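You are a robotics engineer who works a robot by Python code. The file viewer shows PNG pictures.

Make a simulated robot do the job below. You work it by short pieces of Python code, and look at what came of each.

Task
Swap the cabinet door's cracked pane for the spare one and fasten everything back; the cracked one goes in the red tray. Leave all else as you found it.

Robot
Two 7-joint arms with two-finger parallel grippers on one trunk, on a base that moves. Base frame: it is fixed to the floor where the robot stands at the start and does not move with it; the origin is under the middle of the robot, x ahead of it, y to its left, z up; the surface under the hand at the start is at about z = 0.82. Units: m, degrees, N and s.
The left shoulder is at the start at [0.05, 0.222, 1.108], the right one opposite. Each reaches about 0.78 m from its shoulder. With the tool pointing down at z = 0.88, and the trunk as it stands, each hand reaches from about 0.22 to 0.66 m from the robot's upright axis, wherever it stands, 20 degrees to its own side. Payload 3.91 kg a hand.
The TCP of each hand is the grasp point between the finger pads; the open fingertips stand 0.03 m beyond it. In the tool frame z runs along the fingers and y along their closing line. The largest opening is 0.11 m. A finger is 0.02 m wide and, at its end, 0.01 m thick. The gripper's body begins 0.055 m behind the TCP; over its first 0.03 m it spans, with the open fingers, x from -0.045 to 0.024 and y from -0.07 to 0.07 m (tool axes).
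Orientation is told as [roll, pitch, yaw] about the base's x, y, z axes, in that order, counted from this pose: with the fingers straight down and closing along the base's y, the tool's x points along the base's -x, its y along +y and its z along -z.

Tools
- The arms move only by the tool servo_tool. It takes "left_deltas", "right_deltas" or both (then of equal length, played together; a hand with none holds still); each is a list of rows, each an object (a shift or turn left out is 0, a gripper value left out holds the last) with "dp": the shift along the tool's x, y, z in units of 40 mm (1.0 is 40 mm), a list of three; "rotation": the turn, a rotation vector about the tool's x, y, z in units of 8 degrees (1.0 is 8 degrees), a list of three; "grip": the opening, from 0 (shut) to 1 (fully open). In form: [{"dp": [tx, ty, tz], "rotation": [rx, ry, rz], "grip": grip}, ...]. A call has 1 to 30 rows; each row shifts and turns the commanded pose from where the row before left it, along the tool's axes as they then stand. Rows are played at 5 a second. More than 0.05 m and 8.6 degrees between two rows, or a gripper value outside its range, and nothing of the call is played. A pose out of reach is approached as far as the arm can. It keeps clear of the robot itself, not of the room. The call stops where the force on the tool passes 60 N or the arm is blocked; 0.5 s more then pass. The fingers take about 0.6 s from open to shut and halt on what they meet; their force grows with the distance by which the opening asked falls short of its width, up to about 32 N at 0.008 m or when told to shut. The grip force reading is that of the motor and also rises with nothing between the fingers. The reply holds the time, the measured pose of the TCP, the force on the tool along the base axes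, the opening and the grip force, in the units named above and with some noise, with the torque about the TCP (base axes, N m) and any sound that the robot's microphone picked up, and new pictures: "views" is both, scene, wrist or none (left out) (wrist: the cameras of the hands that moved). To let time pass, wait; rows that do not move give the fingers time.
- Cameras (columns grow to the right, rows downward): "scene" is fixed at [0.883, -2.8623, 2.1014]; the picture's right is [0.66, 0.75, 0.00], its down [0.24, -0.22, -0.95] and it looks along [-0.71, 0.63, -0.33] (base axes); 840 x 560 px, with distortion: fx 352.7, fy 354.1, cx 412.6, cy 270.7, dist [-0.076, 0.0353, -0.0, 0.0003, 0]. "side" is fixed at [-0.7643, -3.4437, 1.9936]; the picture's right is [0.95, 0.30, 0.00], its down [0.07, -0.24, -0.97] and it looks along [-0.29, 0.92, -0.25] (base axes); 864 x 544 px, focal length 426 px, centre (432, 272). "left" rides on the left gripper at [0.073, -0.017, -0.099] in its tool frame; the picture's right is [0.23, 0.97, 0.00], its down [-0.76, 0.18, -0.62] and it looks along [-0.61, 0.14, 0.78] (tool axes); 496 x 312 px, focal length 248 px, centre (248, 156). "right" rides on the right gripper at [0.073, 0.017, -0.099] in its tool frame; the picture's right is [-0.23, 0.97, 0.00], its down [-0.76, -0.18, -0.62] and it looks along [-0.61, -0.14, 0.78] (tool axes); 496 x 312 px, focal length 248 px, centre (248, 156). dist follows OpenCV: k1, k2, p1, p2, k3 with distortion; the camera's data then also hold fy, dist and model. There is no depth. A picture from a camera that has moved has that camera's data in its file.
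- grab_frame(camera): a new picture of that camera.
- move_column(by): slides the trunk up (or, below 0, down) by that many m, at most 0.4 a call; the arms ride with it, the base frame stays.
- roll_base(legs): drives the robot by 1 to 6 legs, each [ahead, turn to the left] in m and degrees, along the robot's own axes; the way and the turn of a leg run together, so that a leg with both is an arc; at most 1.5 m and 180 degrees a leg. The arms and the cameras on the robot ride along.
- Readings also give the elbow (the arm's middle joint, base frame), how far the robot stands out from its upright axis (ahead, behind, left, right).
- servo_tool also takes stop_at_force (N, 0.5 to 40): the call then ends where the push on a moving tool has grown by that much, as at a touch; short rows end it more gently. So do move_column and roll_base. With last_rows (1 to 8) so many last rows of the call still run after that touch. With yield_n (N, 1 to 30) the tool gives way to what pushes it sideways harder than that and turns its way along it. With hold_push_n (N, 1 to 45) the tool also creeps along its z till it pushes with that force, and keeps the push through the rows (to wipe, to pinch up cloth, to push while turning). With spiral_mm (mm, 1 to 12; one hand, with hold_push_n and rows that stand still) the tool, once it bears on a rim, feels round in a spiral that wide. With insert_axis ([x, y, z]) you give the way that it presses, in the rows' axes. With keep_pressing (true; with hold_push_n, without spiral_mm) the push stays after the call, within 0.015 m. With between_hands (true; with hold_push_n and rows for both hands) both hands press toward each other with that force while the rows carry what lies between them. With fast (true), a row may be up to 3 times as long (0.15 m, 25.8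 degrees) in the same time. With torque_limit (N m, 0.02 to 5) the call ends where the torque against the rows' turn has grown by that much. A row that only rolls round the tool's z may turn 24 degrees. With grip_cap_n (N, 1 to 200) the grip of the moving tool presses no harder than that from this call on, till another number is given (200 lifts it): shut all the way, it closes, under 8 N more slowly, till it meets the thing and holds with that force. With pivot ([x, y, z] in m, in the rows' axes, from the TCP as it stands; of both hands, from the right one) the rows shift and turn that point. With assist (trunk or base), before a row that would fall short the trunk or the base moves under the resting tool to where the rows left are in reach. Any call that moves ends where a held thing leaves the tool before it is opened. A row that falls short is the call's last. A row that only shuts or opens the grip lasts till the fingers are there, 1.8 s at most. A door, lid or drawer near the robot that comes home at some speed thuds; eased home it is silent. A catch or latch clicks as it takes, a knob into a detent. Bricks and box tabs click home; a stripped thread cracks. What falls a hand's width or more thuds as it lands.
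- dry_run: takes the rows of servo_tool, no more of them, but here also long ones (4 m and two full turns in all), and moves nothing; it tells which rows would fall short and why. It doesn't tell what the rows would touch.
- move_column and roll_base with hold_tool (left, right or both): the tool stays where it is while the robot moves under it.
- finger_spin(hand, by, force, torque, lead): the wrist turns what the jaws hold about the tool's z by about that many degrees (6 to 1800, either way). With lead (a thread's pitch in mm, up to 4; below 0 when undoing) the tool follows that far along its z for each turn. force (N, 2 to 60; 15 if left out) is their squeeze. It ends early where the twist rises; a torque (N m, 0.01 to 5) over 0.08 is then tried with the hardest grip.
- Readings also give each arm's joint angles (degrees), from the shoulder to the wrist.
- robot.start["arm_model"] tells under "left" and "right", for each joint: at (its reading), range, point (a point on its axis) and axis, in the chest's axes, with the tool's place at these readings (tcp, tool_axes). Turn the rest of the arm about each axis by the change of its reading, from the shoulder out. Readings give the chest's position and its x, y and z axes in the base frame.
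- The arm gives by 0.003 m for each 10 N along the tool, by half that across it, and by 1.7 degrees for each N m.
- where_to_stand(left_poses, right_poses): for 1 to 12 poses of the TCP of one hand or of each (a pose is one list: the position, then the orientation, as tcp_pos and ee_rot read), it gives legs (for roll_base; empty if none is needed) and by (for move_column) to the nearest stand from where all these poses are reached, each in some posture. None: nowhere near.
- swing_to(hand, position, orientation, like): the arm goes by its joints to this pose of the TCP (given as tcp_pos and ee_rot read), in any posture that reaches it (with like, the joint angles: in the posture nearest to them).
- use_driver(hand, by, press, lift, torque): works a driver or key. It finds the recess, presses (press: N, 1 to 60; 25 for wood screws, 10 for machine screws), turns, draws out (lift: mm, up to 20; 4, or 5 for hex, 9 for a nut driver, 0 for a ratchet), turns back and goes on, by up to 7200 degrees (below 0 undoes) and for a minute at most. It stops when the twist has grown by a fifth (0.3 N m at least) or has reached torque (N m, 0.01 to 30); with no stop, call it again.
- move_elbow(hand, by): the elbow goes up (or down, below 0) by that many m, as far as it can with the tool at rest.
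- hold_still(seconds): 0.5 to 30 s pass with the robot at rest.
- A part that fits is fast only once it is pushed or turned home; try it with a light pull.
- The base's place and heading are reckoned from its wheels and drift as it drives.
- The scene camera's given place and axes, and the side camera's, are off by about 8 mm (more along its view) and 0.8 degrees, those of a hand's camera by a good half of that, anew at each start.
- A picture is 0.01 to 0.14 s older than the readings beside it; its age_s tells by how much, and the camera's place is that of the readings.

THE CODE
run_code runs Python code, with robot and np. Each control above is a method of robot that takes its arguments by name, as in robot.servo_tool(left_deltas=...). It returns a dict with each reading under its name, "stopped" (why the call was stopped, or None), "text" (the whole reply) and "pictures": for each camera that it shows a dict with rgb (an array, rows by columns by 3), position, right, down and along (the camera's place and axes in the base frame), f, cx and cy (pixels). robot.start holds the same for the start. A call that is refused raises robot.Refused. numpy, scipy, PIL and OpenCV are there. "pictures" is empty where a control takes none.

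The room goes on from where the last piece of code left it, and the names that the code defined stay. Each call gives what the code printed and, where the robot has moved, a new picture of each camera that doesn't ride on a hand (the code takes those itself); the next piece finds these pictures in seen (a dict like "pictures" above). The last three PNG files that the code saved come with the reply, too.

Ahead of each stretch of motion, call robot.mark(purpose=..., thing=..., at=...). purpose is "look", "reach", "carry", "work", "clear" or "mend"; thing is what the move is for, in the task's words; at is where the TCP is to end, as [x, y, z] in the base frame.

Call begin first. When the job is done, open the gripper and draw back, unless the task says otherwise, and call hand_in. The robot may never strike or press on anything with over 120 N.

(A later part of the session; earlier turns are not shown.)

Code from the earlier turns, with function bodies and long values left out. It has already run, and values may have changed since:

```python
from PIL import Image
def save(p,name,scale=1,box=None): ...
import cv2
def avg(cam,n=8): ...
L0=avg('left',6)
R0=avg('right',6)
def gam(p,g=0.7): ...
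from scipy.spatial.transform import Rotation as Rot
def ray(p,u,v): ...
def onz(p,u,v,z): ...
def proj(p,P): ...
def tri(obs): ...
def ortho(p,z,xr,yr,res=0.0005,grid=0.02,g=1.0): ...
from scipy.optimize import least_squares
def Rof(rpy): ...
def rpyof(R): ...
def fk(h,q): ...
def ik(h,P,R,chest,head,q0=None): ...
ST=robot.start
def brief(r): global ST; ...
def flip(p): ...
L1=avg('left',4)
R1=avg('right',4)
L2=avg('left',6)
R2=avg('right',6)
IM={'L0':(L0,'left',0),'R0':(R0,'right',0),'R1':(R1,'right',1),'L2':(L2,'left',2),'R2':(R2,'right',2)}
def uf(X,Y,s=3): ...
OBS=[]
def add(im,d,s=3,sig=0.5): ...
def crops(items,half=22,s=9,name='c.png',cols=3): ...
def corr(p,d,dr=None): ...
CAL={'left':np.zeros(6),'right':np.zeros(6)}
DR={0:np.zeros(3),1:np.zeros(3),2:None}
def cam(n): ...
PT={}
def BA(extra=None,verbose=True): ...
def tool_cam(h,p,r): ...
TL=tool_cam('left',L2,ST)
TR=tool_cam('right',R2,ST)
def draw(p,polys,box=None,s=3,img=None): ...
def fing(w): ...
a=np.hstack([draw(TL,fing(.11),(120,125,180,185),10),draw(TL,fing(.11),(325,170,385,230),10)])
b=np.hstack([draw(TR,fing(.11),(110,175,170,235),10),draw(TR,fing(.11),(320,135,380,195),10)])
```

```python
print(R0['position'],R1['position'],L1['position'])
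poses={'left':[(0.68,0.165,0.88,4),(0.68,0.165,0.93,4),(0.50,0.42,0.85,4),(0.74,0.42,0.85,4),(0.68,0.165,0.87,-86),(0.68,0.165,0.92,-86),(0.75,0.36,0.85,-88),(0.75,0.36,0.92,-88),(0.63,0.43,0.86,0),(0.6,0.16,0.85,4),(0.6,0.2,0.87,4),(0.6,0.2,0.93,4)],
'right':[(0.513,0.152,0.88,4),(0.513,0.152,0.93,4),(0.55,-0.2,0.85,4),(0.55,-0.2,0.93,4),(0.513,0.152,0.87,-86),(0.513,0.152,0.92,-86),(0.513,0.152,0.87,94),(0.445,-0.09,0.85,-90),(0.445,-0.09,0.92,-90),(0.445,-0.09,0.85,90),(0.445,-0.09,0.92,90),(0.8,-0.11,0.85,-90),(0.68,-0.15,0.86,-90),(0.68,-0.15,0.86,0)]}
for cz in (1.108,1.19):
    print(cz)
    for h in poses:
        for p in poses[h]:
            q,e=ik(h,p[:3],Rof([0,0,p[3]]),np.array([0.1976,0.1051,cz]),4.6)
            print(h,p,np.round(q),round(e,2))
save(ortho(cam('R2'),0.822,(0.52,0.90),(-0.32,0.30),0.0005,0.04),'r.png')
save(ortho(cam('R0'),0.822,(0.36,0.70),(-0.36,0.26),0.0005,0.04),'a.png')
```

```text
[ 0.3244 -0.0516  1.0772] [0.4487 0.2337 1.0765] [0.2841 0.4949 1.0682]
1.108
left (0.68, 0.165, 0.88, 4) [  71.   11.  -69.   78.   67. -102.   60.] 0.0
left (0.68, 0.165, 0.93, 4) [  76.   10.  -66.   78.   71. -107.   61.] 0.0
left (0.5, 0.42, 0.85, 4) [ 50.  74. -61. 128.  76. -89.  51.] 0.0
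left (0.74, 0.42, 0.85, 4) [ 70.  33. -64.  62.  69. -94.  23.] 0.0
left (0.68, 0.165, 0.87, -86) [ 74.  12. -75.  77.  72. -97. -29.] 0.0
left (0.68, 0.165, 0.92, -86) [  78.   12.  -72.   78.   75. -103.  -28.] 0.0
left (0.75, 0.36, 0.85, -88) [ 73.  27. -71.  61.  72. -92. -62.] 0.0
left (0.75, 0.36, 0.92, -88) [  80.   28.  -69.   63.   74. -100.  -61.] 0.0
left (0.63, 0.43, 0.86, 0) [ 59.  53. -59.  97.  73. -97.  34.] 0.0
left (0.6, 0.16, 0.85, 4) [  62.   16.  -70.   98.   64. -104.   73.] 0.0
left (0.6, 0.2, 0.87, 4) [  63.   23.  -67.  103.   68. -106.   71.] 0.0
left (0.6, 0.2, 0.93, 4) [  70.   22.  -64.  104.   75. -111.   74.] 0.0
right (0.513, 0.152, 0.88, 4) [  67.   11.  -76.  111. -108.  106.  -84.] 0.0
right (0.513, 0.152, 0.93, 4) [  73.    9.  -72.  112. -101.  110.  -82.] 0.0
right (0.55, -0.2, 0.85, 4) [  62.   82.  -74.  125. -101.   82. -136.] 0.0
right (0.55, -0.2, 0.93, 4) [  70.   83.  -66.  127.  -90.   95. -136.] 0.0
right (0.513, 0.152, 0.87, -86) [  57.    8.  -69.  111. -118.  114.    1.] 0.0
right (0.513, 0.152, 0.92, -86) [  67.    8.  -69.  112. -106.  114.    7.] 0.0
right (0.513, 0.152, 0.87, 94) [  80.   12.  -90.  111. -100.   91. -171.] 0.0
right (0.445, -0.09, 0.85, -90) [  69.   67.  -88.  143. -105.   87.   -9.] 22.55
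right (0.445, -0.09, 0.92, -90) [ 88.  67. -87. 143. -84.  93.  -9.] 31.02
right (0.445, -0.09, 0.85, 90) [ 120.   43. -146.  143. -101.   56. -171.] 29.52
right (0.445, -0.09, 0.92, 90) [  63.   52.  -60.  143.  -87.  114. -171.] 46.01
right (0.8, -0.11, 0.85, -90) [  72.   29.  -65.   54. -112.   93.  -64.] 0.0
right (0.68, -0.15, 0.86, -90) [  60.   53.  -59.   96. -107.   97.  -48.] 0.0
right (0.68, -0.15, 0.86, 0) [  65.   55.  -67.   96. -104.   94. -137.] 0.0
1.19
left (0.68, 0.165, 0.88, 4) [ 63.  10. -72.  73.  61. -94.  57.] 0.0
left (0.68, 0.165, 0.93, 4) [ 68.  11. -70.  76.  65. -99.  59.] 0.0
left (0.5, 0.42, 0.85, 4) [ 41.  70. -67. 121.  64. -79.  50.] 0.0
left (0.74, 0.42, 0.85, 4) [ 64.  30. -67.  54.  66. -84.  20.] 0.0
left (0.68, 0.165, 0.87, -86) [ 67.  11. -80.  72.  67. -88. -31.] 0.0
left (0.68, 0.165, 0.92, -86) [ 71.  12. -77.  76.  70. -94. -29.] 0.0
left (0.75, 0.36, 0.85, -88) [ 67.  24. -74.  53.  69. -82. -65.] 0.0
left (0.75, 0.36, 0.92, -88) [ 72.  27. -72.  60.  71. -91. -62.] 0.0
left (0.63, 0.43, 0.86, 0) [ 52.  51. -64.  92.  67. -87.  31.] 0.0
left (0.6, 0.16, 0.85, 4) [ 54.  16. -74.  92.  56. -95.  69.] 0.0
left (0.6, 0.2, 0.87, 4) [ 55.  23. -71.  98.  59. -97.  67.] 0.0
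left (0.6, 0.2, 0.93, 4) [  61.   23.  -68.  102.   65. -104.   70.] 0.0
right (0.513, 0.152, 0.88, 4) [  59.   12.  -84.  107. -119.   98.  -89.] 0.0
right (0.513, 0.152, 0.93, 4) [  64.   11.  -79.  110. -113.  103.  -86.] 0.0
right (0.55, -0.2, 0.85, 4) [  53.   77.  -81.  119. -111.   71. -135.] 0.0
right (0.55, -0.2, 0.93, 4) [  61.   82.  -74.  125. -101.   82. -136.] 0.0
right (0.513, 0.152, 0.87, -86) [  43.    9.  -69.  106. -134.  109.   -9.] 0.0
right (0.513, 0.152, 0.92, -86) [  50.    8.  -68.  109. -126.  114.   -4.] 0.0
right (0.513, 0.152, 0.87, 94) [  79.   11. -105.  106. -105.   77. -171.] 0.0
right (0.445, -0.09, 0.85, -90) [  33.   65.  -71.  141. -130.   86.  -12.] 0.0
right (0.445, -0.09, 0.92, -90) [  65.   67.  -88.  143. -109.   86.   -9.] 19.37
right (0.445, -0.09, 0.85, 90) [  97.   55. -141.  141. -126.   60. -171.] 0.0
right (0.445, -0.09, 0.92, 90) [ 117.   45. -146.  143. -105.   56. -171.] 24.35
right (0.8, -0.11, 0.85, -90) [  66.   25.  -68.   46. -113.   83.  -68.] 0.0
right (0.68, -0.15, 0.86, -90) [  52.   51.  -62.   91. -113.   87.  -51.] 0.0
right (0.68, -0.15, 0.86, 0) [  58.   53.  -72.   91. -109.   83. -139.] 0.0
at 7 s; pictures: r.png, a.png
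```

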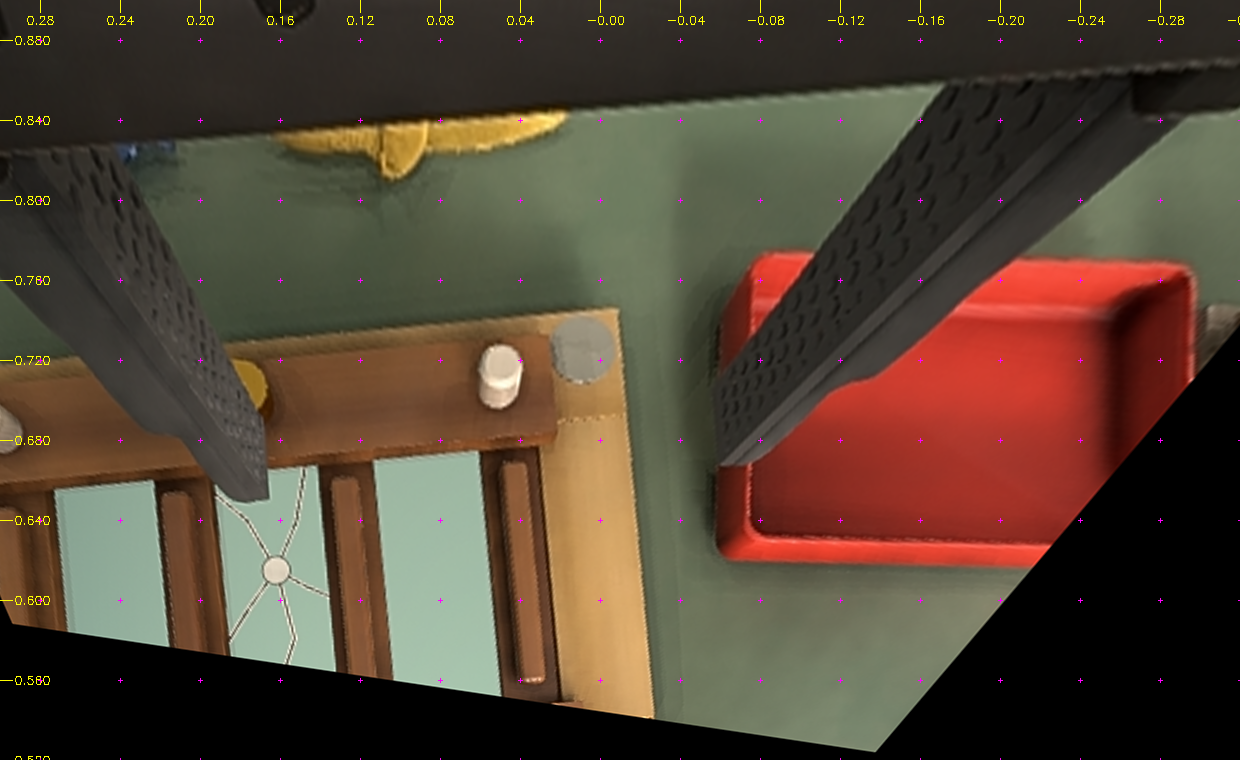

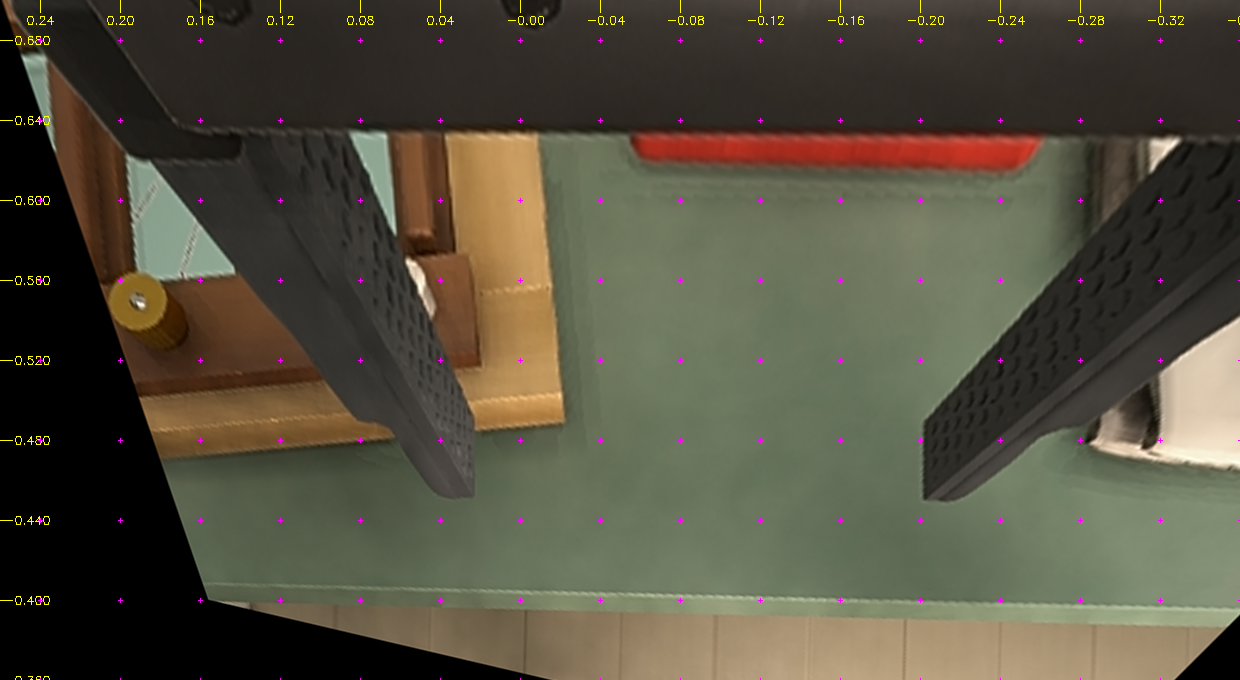

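```python
from scipy.spatial.transform import Slerp
from scipy.interpolate import PchipInterpolator
GR={'left':1.0,'right':1.0}
def pose(h): return np.array(ST[h+'_tcp_pos']),Rof(ST[h+'_ee_rot'])
def W(p,yaw,w=None,rp=(0,0)): return (np.array(p,float),np.array([rp[0],rp[1],yaw],float),w)
def path(h,wps,v=0.03,a=7.5,start=None):
    p0,R0_=pose(h) if start is None else start; e0=rpyof(R0_)
    P=[p0];E=[e0];G=[GR[h]]
    for p,e,w in wps:
        e=e.copy(); P.append(p);E.append(e);G.append(G[-1] if w is None else w/0.11)
    P=np.array(P);E=np.array(E);G=np.array(G)
    seg=np.maximum.reduce([np.linalg.norm(np.diff(P,axis=0),axis=1)/v,np.linalg.norm(np.diff(E,axis=0),axis=1)/a,np.abs(np.diff(G))/0.3,np.full(len(P)-1,0.3)])
    s=np.r_[0,np.cumsum(seg)]
    return s,P,E,G
def sample(pa,n):
    s,P,E,G=pa
    u=np.linspace(0,1,n+1); ra=min(0.3,1.5/n)
    uu=np.linspace(0,1,401); vel=np.clip(np.minimum(uu,1-uu)/ra,0.15,1); c=np.r_[0,np.cumsum((vel[1:]+vel[:-1])/2)]; t=np.interp(u,uu,c/c[-1])*s[-1]
    f=(lambda Y:PchipInterpolator(s,Y)(t)) 
    p=f(P);e=f(E);g=np.interp(t,s,G); rows=[]
    for i in range(n):
        Ra=Rof(e[i]);Rb=Rof(e[i+1])
        rows.append(dict(dp=(Ra.T@(p[i+1]-p[i])/0.04).tolist(),rotation=(np.degrees(Rot.from_matrix(Ra.T@Rb).as_rotvec())/8).tolist(),grip=float(np.clip(g[i+1],0,1))))
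    return rows
def okrows(rows): return all(np.linalg.norm(r['dp'])*0.04<0.049 and np.linalg.norm(r['rotation'])*8<8.5 for r in rows)
def plan(left=None,right=None,v=0.03,a=7.5,n=None):
    pas={h:path(h,w,v,a) for h,w in(('left',left),('right',right)) if w}
    n=n or max(1,int(np.ceil(max(p[0][-1] for p in pas.values())+1)))
    while True:
        rows={h:sample(p,n) for h,p in pas.items()}
        if all(okrows(r) for r in rows.values()): break
        n+=1
    return rows,n
def go(left=None,right=None,v=0.03,a=7.5,n=None,dry=False,still=0,**kw):
    rows,n=plan(left,right,v,a,n)
    for h in rows: rows[h]+=[dict(dp=[0,0,0])]*still
    if dry:
        print(n,robot.dry_run(**{h+'_deltas':r for h,r in rows.items()})['text']); return
    assert n+still<=30,n
    r=robot.servo_tool(**{h+'_deltas':r for h,r in rows.items()},**kw)
    for h in rows: GR[h]=[x['grip'] for x in rows[h] if 'grip' in x][-1]
    brief(r); return r
SH={}
def shot(name,h,n=5):
    p=avg(h,n); p['tool']=pose(h); p['w']=ST[h+'_gripper_width']; p['hand']=h; SH[name]=p
    T=tool_cam(h,p,ST); print(name,'cam in tool',np.round(T['position'],4)); return p
robot.mark(purpose='reach',thing='far thumb nut of the cabinet door',at=[0.679,0.164,0.883])
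go(right=[W((0.645,0.125,0.95),-36,0.075)],still=1); shot('R3','right')
go(right=[W((0.679,0.164,0.92),-85,0.044)],still=1); shot('R4','right'); shot('L4','left')
save(flip(SH['R3']),'a.png',3); save(flip(SH['R4']),'r.png',3)
```

```text
t=9.2 stopped=None base=[0.1977, 0.1051, 4.5] chest=[0.1976, 0.1051, 1.1082]
 left p=[0.5913, 0.4114, 0.9689] rot=[0.0, 0.0, 4.6] F=[0.5, 0.0, 0.7] T=[0.01, 0.03, -0.03] w=0.1099 gf=0.0 q=[  68.   56.  -52.  109.   84. -112.   48.]
 right p=[0.6467, 0.1277, 0.949] rot=[0.0, 0.1, -36.2] F=[0.6, 0.8, 1.0] T=[-0.04, -0.04, -0.02] w=0.0751 gf=0.1 q=[ 86.  15. -80.  88. -94.  99. -67.]
right joints allow a turn about the tool's z of: [240.0, -100.0]
R3 cam in tool [ 0.0711  0.0162 -0.098 ]
t=11.7 stopped=None base=[0.1977, 0.1051, 4.5] chest=[0.1976, 0.1052, 1.1082]
 left p=[0.5912, 0.4114, 0.9688] rot=[0.0, 0.0, 4.6] F=[0.0, 0.0, 0.8] T=[0.01, 0.01, 0.02] w=0.1099 gf=0.1 q=[  68.   56.  -52.  109.   84. -112.   48.]
 right p=[0.6782, 0.1633, 0.9201] rot=[0.2, -0.1, -84.9] F=[0.2, -0.7, 0.3] T=[-0.01, -0.02, 0.02] w=0.0441 gf=0.1 q=[ 84.   6. -81.  73. -98.  96. -25.]
right joints allow a turn about the tool's z of: [200.0, -140.0]
R4 cam in tool [ 0.0722  0.0183 -0.0975]
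L4 cam in tool [ 0.0742 -0.0181 -0.0994]
at 12 s; pictures: scene, side, a.png, r.png
```

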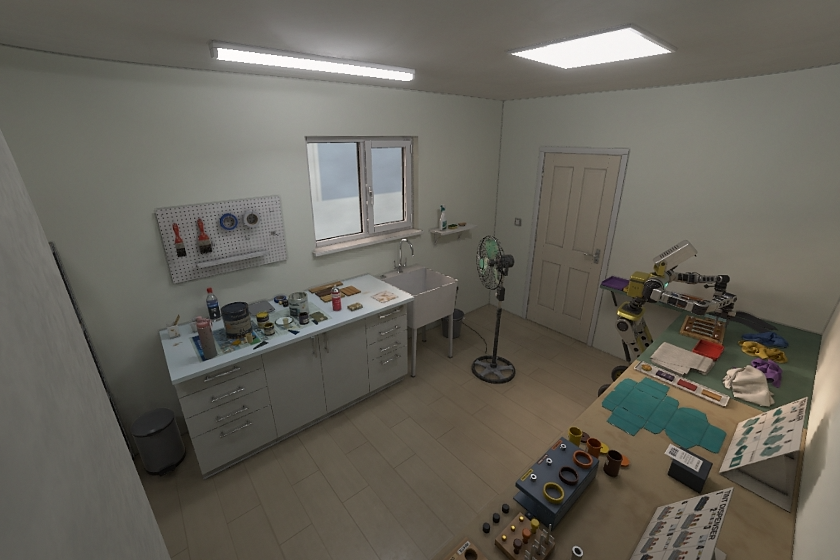

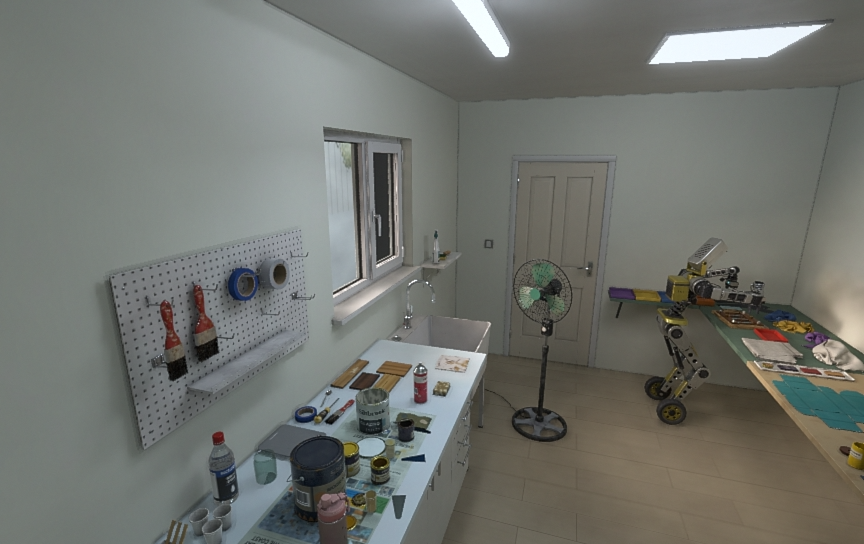

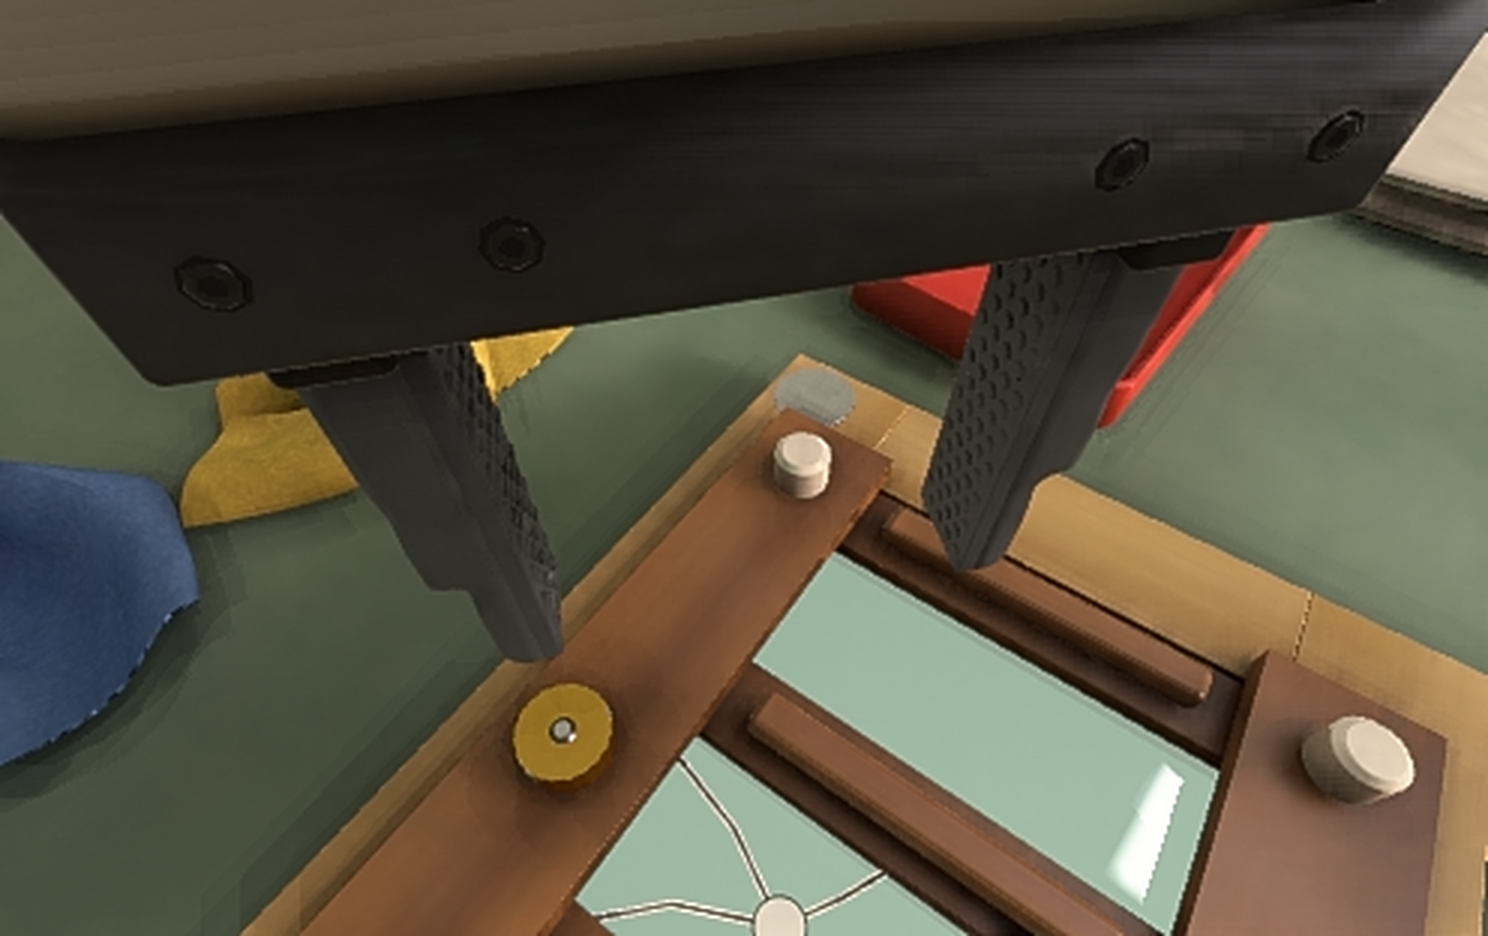

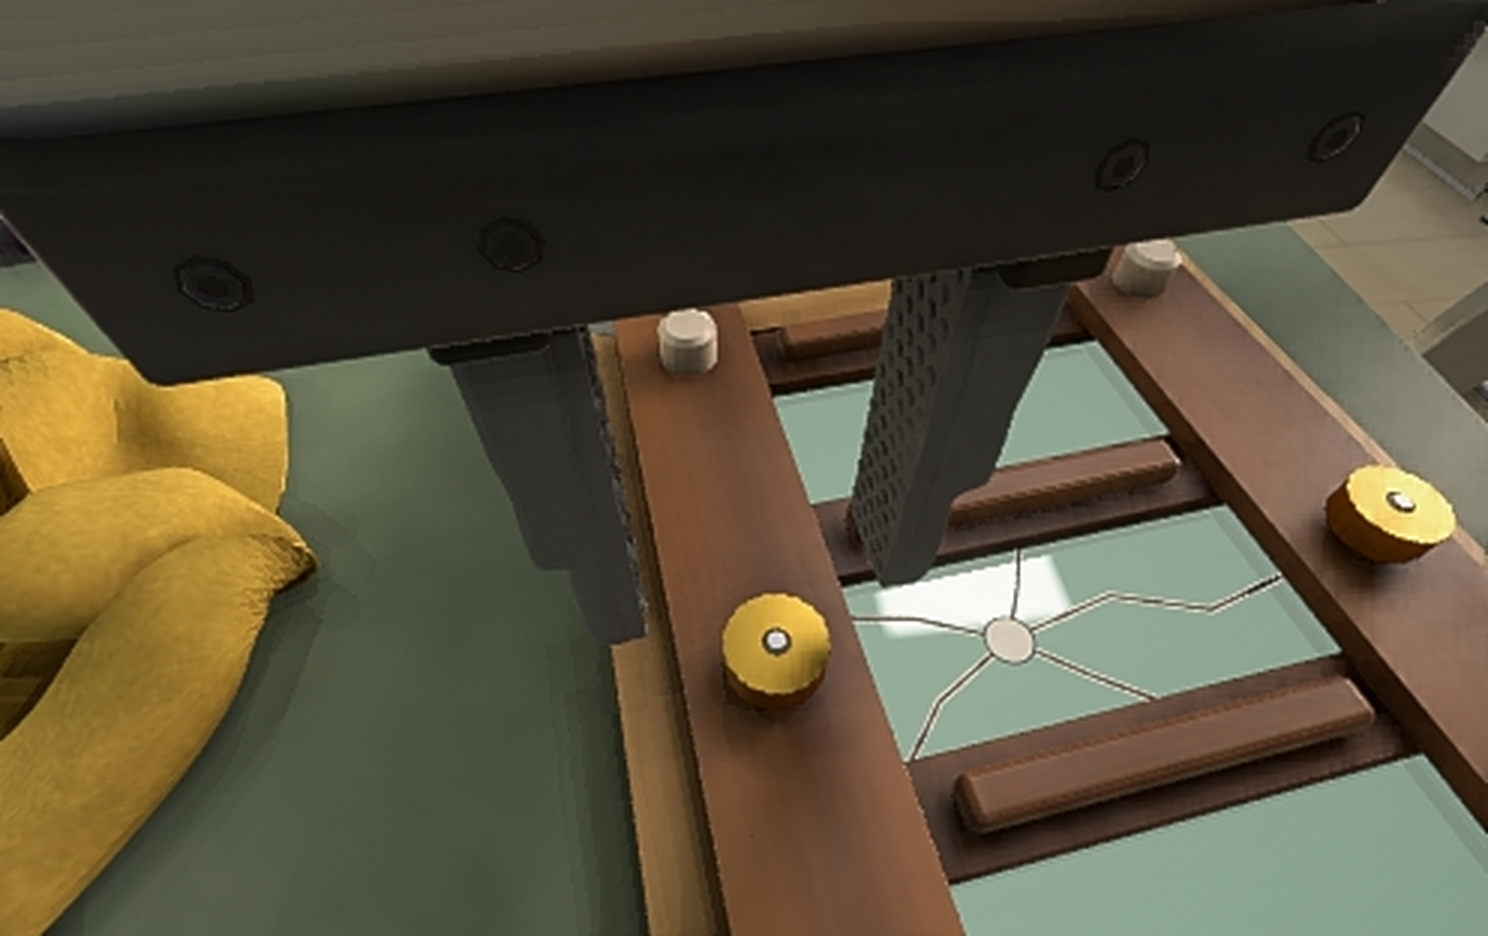

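```python
def reg(name,p,h,pos,rpy,w,g): p['tool']=(np.array(pos),Rof(rpy)); p['w']=w; p['hand']=h; p['grp']=g; SH[name]=p
reg('L0',L0,'left',[0.4155,0.2729,0.9686],[0,0,0.1],.11,0); reg('R0',R0,'right',[0.3985,-0.0682,0.9785],[0,0,0],.11,0)
reg('R1',R1,'right',[0.517,0.2627,0.9789],[.1,.1,35.1],.11,1)
reg('L2',L2,'left',[0.5912,0.4114,0.9688],[0,0,4.6],.11,2); reg('R2',R2,'right',[0.5994,0.0686,0.9795],[0,.1,4.6],.11,2)
def mkC(r,d,a):
    U,_,Vt=np.linalg.svd(np.array([r,d,a]).T); return U@Vt
M0={'left':(np.array([.0735,-.0175,-.099]),mkC([.226,.974,-.002],[-.7615,.176,-.6238],[-.6074,.1415,.7816])),
    'right':(np.array([.073,.017,-.0985]),mkC([-.226,.974,-.001],[-.7612,-.177,-.624],[-.608,-.14,.7813]))}
MC={'left':np.zeros(6),'right':np.zeros(6)}; PE={}
def mount(h):
    t,C=M0[h]; d=MC[h]; return t+d[:3],Rot.from_rotvec(d[3:]).as_matrix()@C
def tcam(h,p=None):
    t,C=mount(h); q=dict(p) if p else dict(f=247.8,cx=248.,cy=156.)
    q.update(position=t,right=C[:,0],down=C[:,1],along=C[:,2]); return q
def toolpose(n):
    p=SH[n]; t,R=p['tool']
    if n in PE: t=t+PE[n][:3]; R=Rot.from_rotvec(PE[n][3:]).as_matrix()@R
    g=p.get('grp',2)
    if g<2:
        dr=DR[g]; Rz=Rot.from_euler('z',dr[2]).as_matrix(); c=np.array([0.15,0.08,0]); t=Rz@(t-c)+c+[dr[0],dr[1],0]; R=Rz@R
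    return t,R
def cam(n):
    p=SH[n]; t,R=toolpose(n); m,C=mount(p['hand']); C=R@C
    q=dict(p); q.update(position=t+R@m,right=C[:,0],down=C[:,1],along=C[:,2]); return q
add('R3',dict(stF=(563,730),kFR=(802,452),kNR=(1372,752),dFR=(801,353),jNR=(1311,592),bnFR=(1267,650),bnNR=(1446,739),bfNR=(892,459),jFR=(908,404)))
add('R4',dict(stF=(776,640),kFR=(687,326),stN=(1402,501),crack=(1009,640),c1=(1113,596),c2=(1212,609),c3=(941,703)))
add('R2',dict(dFR=(868,426),bfNR=(832,545),jFR=(908,519),c1=(488,885),c3=(430,708)))
add('R1',dict(c1=(1133,716),c2=(1101,786)))
add('R3',dict(c3=(672,906)))
# gripper features: (hand, kind, sign, w, X, Y, sigma)
GO=[]
for h,L_ in (('left',[(207,107),(411,135),(986,213),(1263,251)]),('right',[(213,283),(511,244),(1122,164),(1336,135)])):
    for (k,s),(X,Y) in zip((('s2',1),('s1',1),('s1',-1),('s2',-1)),L_): GO.append((h,k,s,0,*uf(X,Y),0.5))
def addf(h,w,l,r,k='tip',sig=0.6):
    if l: GO.append((h,k,1,w,*uf(*l),sig))
    if r: GO.append((h,k,-1,w,*uf(*r),sig))
addf('left',.11,(465,530),(1024,648)); addf('right',.11,(464,674),(1040,555)); addf('right',.0751,(562,654),(957,570)); addf('right',.0441,(646,636),(882,584))
addf('left',.11,(504,457),(1023,565),'tipb',1.3); addf('right',.11,(464,577),(997,477),'tipb',1.3); addf('right',.0751,None,(921,495),'tipb',1.3); addf('right',.0441,None,(850,510),'tipb',1.3)
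GP=np.array([.024,.02,-.07,.045,.009,.03,0.0,0.0])  # screw x,y1,z,y2 ; pad half width, tip z, pad inset, x0
def gpt(k,s,w):
    if k=='s1': return np.array([GP[0],s*GP[1],GP[2]])
    if k=='s2': return np.array([GP[0],s*GP[3],GP[2]])
    return np.array([GP[7]+(GP[4] if k=='tip' else -GP[4]),s*(w/2+GP[6]),GP[5]])
EXTRA=[]
def BA(verbose=True,only=None):
    global GP
    names=sorted({o[1] for o in OBS if sum(q[1]==o[1] for q in OBS)>1})
    for n in names:
        if n not in PT: PT[n]=tri([(cam(o[0]),o[2],o[3]) for o in OBS if o[1]==n])[0]
    ob=[o for o in OBS if o[1] in names]; ims=sorted({o[0] for o in ob}); K=26+6*len(ims)
    byim={n:[i for i,o in enumerate(ob) if o[0]==n] for n in ims}; UV=np.array([o[2:4] for o in ob]); SG=np.array([o[4] for o in ob])[:,None]; idx=np.array([names.index(o[1]) for o in ob])
    def f(x):
        global GP
        MC['left']=x[:6];MC['right']=x[6:12];DR[0]=x[12:15];DR[1]=x[15:18];GP=x[18:26]
        for i,n in enumerate(ims): PE[n]=x[26+6*i:32+6*i]
        X=x[K:].reshape(-1,3)
        for i,n in enumerate(names): PT[n]=X[i]
        pr=np.zeros_like(UV)
        for n in ims: pr[byim[n]]=proj(cam(n),X[idx[byim[n]]])
        r=[((pr-UV)/SG).ravel()]; tc={h:tcam(h) for h in MC}
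        r+=[(proj(tc[g[0]],gpt(*g[1:4]))-g[4:6])/g[6] for g in GO]
        r+=[x[:3]/.004,x[3:6]/.007,x[6:9]/.004,x[9:12]/.007,x[12:15]/[.005,.005,.015],x[15:18]/[.003,.003,.01],
            (GP-[.024,.02,-.07,.045,.009,.03,0,0])/[.01,.02,.02,.02,.002,.002,.0007,.0005],(x[26:K].reshape(-1,6)/[.0007,.0007,.0005,.0015,.0015,.0015]).ravel()]
        r+=[np.atleast_1d(e()) for e in EXTRA]
        return np.concatenate(r)
    x0=np.concatenate([MC['left'],MC['right'],DR[0],DR[1],GP]+[PE.get(n,np.zeros(6)) for n in ims]+[PT[n] for n in names])
    s=least_squares(f,x0,x_scale=0.001,loss='soft_l1',f_scale=2); r=f(s.x)
    sd=np.sqrt(np.diag(np.linalg.inv(s.jac.T@s.jac)))
    if verbose:
        print('rms',np.sqrt(np.mean(r[:2*len(ob)]**2)),'grip res',np.round(r[2*len(ob):2*len(ob)+2*len(GO)],1))
        for h,i in (('left',0),('right',6)): print(h,np.round(MC[h][:3]*1e3,1),np.round(np.degrees(MC[h][3:]),2),'sd',np.round(sd[i:i+3]*1e3,1),np.round(np.degrees(sd[i+3:i+6]),2))
        print('GP',np.round(GP*1e3,1),'drift',np.round(DR[0],4),np.round(DR[1],4))
        print({n:np.round(PE[n][:3]*1e3,1).tolist() for n in ims})
        for i,n in enumerate(names):
            if only is None or n in only: print(n,np.round(PT[n],4),np.round(sd[K+3*i:K+3+3*i]*1e3,1))
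        print('bad',[(o[0],o[1],np.round(r[2*i:2*i+2]*o[4],1)) for i,o in enumerate(ob) if np.abs(r[2*i:2*i+2]).max()>2])
        if EXTRA: print('extra',[np.round(e(),1) for e in EXTRA])
BA()
```

```text
rms 0.5252140499162169 grip res [-0.5 -0.8  0.4 -0.3  0.3  0.1 -0.6  0.5 -0.1 -0.1 -0.2  0.1 -0.2  0.4  0.1 -0.2  0.7  0.6  0.4 -0.2  0.5  0.1  0.6  0.6  0.   0.4  0.1 -0.6 -0.4  0.2  0.2
 -1.5  0.1 -0.3 -0.1  1.1  0.1 -1.2 -0.1 -0.6  0.1  0.2 -0.2  0.6]
left [ 5.  -0.9  1. ] [ 0.42  0.07 -0.32] sd [0.8 0.4 1.8] [0.1  0.24 0.15]
right [-0.1  2.1  1.3] [-0.04  0.02 -0.17] sd [0.8 0.4 1.8] [0.09 0.22 0.12]
GP [ 22.3  25.4 -63.9  46.3   9.6  29.4   0.8  -0.1] drift [-0.0027 -0.0009 -0.002 ] [-0.0017  0.0005 -0.0004]
{'L0': [-0.1, 0.0, 0.1], 'L2': [-0.2, -0.2, -0.2], 'R0': [0.0, -0.0, -0.0], 'R1': [-0.1, 0.0, 0.5], 'R2': [0.3, 1.0, 0.1], 'R3': [-0.4, -1.1, -0.0], 'R4': [0.4, 0.2, -0.4]}
bfNL [0.6393 0.2981 0.8469] [1.4 0.7 2.5]
bfNR [0.6653 0.0298 0.8477] [1.  1.1 2.5]
bnFL [0.5176 0.2874 0.8498] [1.3 0.9 2.8]
bnNL [0.4747 0.2827 0.8479] [1.  0.9 2.7]
c1 [0.5754 0.151  0.8315] [0.7 0.6 2. ]
c2 [0.5492 0.1582 0.8302] [0.8 0.7 2. ]
c3 [0.6319 0.174  0.8305] [0.6 0.6 2.1]
crack [0.6084 0.1599 0.8308] [0.7 0.6 2. ]
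dFL [0.6955 0.3388 0.838 ] [2.  0.8 2.8]
dFR [ 0.7284 -0.0011  0.837 ] [1.6 1.5 2.8]
dNL [0.4559 0.3164 0.839 ] [1.  1.  2.8]
jFR [ 0.6789 -0.0044  0.8378] [1.2 1.4 2.7]
jNL [0.5063 0.3206 0.8377] [1.3 1.1 3. ]
kFL [0.663  0.2754 0.861 ] [1.  0.6 2.1]
kFR [0.6847 0.0563 0.8607] [0.7 0.9 2.1]
kNL [0.4997 0.2603 0.8611] [1.1 0.8 2.7]
sNR [0.5566 0.3975 0.8374] [1.  0.8 2.5]
stF [0.674  0.1661 0.8621] [0.6 0.7 2.2]
stN [0.51   0.1505 0.8623] [0.8 0.7 1.9]
wFR [0.6855 0.3873 0.8261] [2.1 1.  3.1]
wNR [0.5658 0.3856 0.8253] [1.1 0.8 2.5]
bad []
at 12 s; pictures: none, as the robot has not moved
```

```python
go(right=[W((0.6742,0.1660,0.90),-85,0.040),W((0.6742,0.1660,0.882),-85,0.036)],v=0.008,still=1,stop_at_force=6); shot('R5','right')
def circ(c,r,n=48): 
    t=np.linspace(0,2*np.pi,n+1); return np.array(c)+r*np.stack([np.cos(t),np.sin(t),0*t],-1)
def view(n,polys=[],box=None,s=3,g=0.8,name='r.png'):
    p=cam(n); im=draw(p,polys,box,s,img=(255*(flip(p)/255.)**g).astype(np.uint8)); 
    if name: save(im,name)
    return im
t,R=pose('right')
view('R5',[circ(PT['stF'],0.012),circ(PT['stF'],0.003),[t+R@[0,0,0.0],t+R@[0,0,0.04]]],(170,110,340,230),8);
```

```text
t=14.2 stopped=None base=[0.1977, 0.1051, 4.5] chest=[0.1976, 0.1051, 1.1082]
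 left p=[0.5912, 0.4113, 0.9688] rot=[0.0, 0.0, 4.6] F=[-0.4, 0.3, -0.1] T=[-0.04, 0.0, 0.0] w=0.1099 gf=0.1 q=[  68.   56.  -52.  109.   84. -112.   48.]
 right p=[0.6735, 0.1645, 0.8831] rot=[0.1, -0.1, -84.9] F=[0.1, 0.6, 0.5] T=[0.01, 0.02, 0.04] w=0.0358 gf=0.0 q=[  81.    6.  -84.   74. -100.   93.  -24.]
right joints allow a turn about the tool's z of: [200.0, -140.0]
R5 cam in tool [ 0.0721  0.0183 -0.0968]
at 14 s; pictures: scene, side, r.png
```

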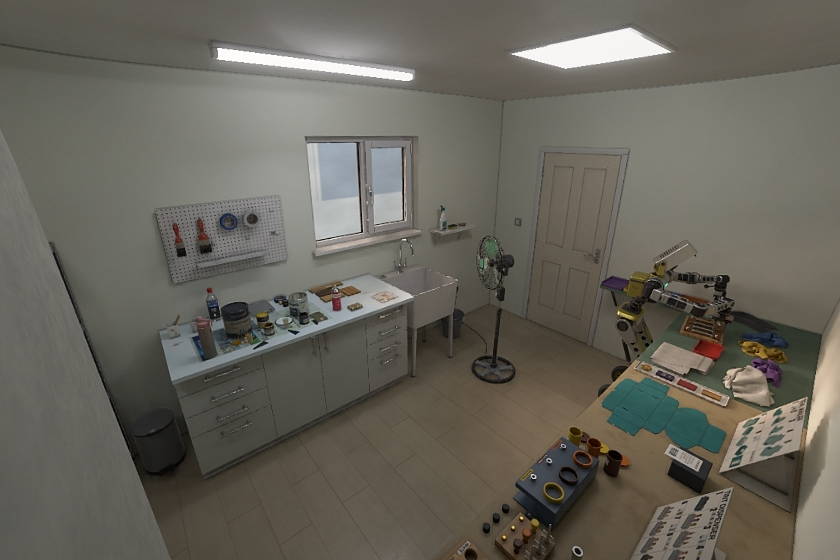

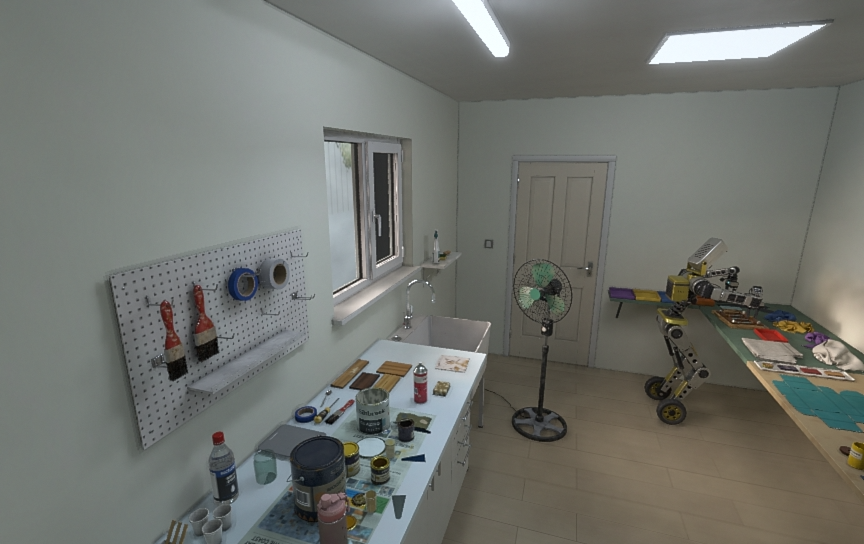

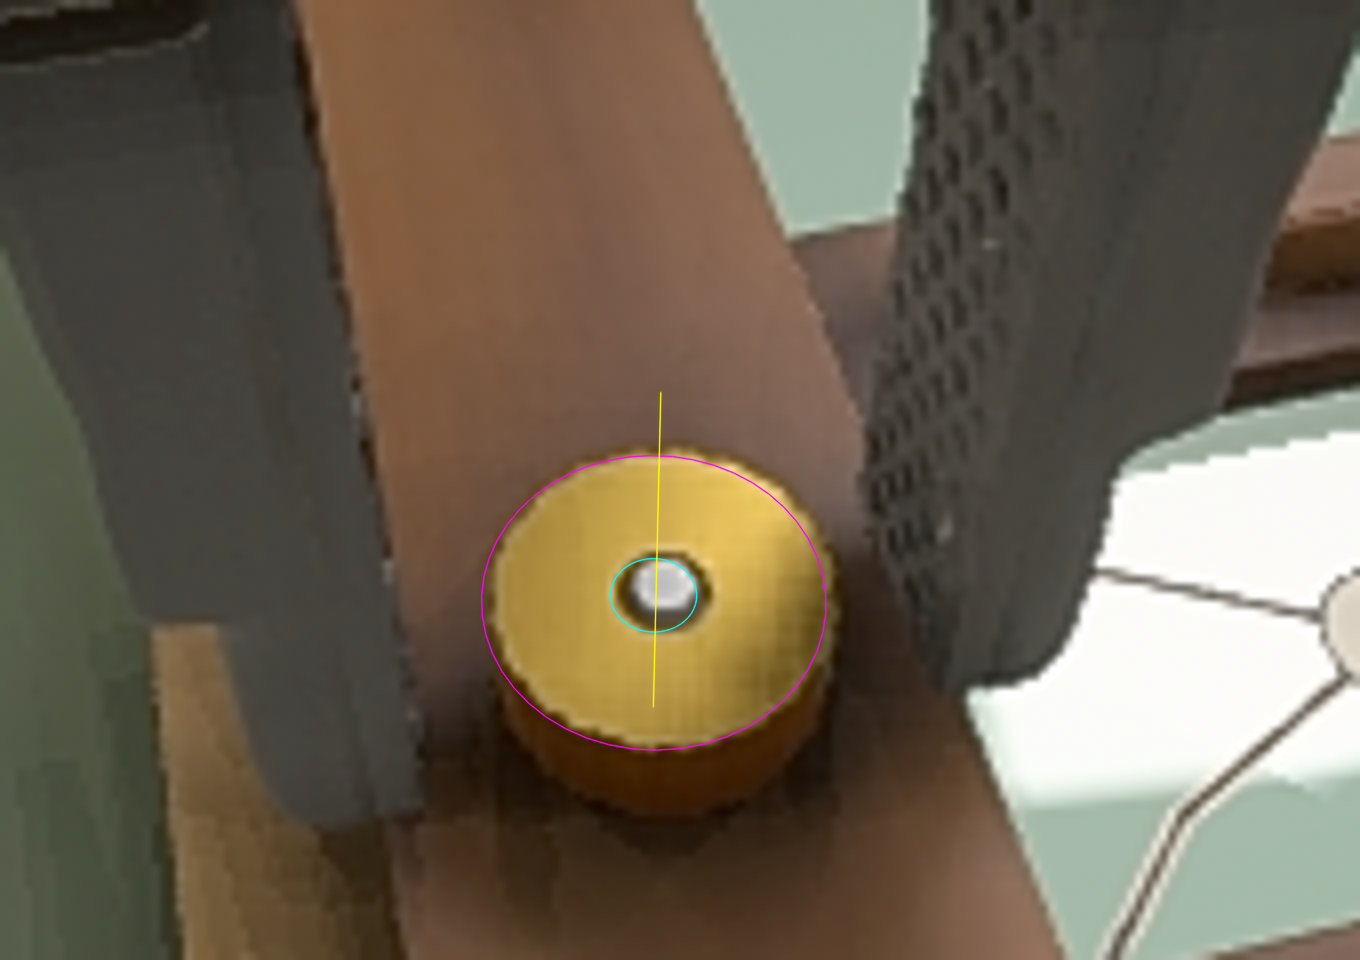

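```python
def cp(X,Y,box,s): return (495-(box[0]+(X+.5)/s-.5),311-(box[1]+(Y+.5)/s-.5))
b=(170,110,340,230)
c=onz(cam('R5'),*cp(662,592,b,8),0.862); t,R=pose('right'); print(c,'in tool',R.T@(c-t))
OBS.append(('R5','stF',*cp(662,592,b,8),0.4))
GO.append(('right','tip',1,.0358,*cp(421,806,b,8),0.6)); GO.append(('right','tip',-1,.0358,*cp(947,686,b,8),0.6))
robot.mark(purpose='work',thing='far thumb nut of the cabinet door',at=[c[0],c[1],0.882])
go(right=[W((c[0],c[1],0.8815),-85,0.028)],n=2,still=1)
r=robot.finger_spin(hand='right',by=-360,force=20,torque=0.6,lead=-1.0); brief(r)
shot('R6','right'); t,R=pose('right')
view('R6',[circ(PT['stF'],0.012),circ(PT['stF'],0.003),[t+R@[0,0,0.0],t+R@[0,0,0.04]]],(170,110,340,230),8);
```

```text
[0.67332228 0.16587557 0.862     ] in tool [ 0.00142274 -0.00009156  0.02109742]
t=14.9 stopped=None base=[0.1977, 0.1051, 4.5] chest=[0.1976, 0.1051, 1.1082]
 left p=[0.5912, 0.4114, 0.9688] rot=[0.0, 0.0, 4.6] F=[-0.1, -0.2, -0.2] T=[0.03, 0.02, 0.05] w=0.1099 gf=0.0 q=[  68.   56.  -52.  109.   84. -112.   48.]
 right p=[0.6741, 0.1658, 0.8809] rot=[-0.2, 0.2, -85.0] F=[0.7, -0.1, 1.1] T=[0.01, 0.02, 0.0] w=0.0278 gf=0.0 q=[  81.    6.  -83.   73. -100.   92.  -25.]
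right joints allow a turn about the tool's z of: [200.0, -140.0]
t=46.9 stopped=None base=[0.1977, 0.1051, 4.5] chest=[0.1976, 0.1051, 1.1082]
 left p=[0.5912, 0.4113, 0.9688] rot=[0.0, 0.0, 4.6] F=[0.5, 0.0, 0.5] T=[-0.01, -0.04, -0.01] w=0.1099 gf=0.1 q=[  68.   56.  -52.  109.   84. -112.   48.]
 right p=[0.6749, 0.1658, 0.8821] rot=[-0.2, 0.5, -85.1] F=[-1.0, 0.4, -0.2] T=[-0.02, -0.02, 0.02] w=0.036 gf=0.2 q=[ 84.   6. -87.  73. -96.  90. -24.]
fingers rolled: -360.0 | strokes: 4
R6 cam in tool [ 0.0729  0.0188 -0.0984]
at 47 s; pictures: scene, side, r.png
```

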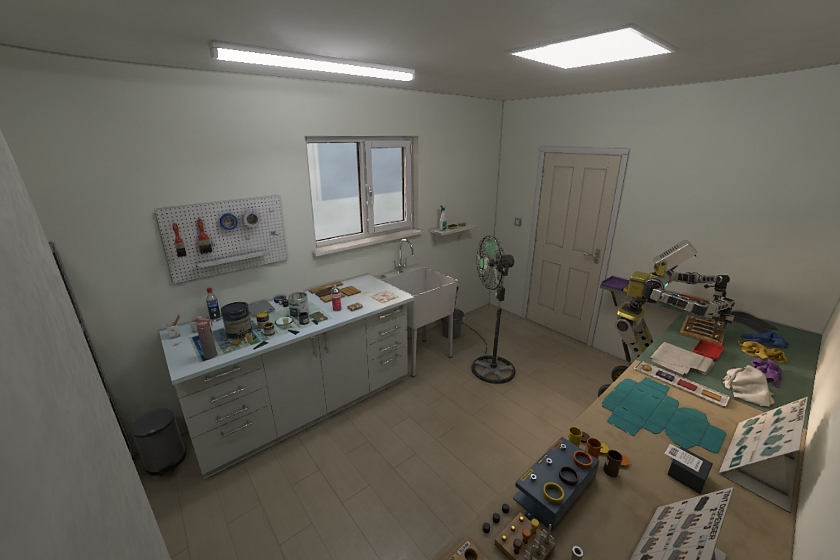

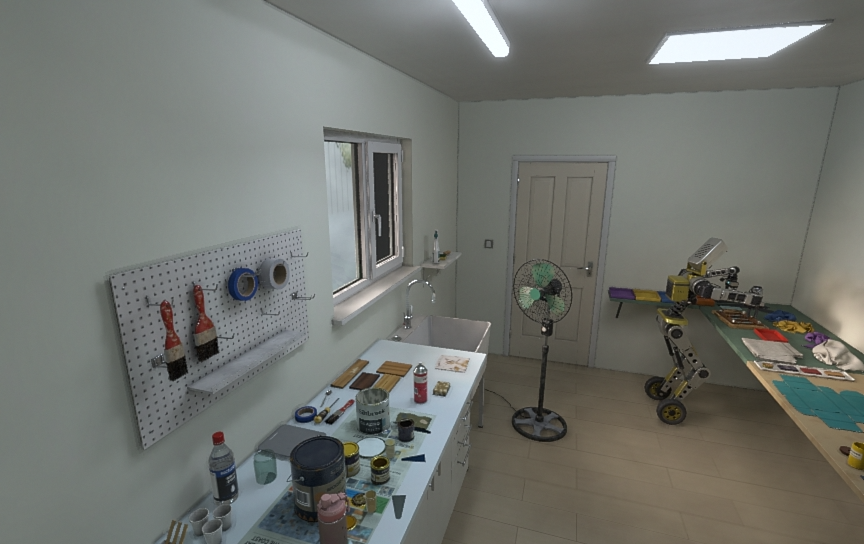

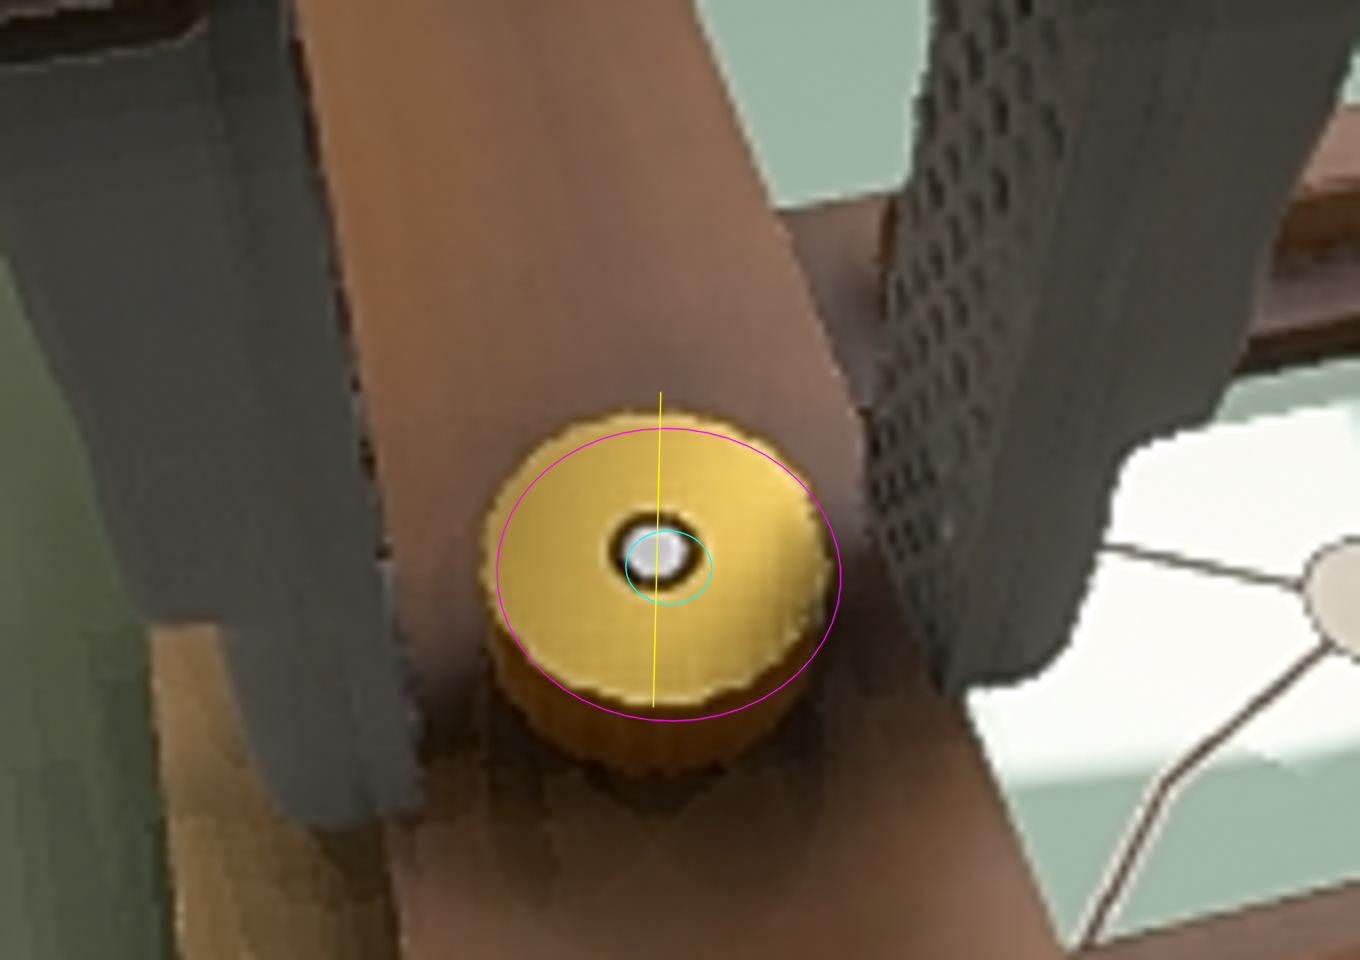

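```python
import time; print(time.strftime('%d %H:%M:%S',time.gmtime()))
r=robot.finger_spin(hand='right',by=-1800,force=15,lead=-1.0); brief(r)
shot('R7','right'); t,R=pose('right')
view('R7',[circ(PT['stF'],0.012),[t+R@[0,0,0.0],t+R@[0,0,0.04]]],(170,110,340,230),8);
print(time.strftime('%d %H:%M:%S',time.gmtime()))
```

```text
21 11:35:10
t=118.0 stopped=None base=[0.1977, 0.1051, 4.5] chest=[0.1976, 0.1051, 1.1082]
 left p=[0.5912, 0.4113, 0.9688] rot=[0.0, 0.0, 4.6] F=[-0.1, -0.5, -1.3] T=[0.0, -0.01, -0.03] w=0.1099 gf=0.2 q=[  68.   56.  -52.  109.   84. -112.   48.]
 right p=[0.674, 0.1671, 0.8853] rot=[0.2, 0.5, 34.8] F=[0.0, -0.2, 0.8] T=[0.0, 0.0, 0.05] w=0.0372 gf=0.0 q=[  87.    6.  -92.   72.  -92.   87. -144.]
fingers rolled: -1020.0 | strokes: 7
R7 cam in tool [ 0.0721  0.0145 -0.0965]
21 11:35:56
at 118 s; pictures: scene, side, r.png
```

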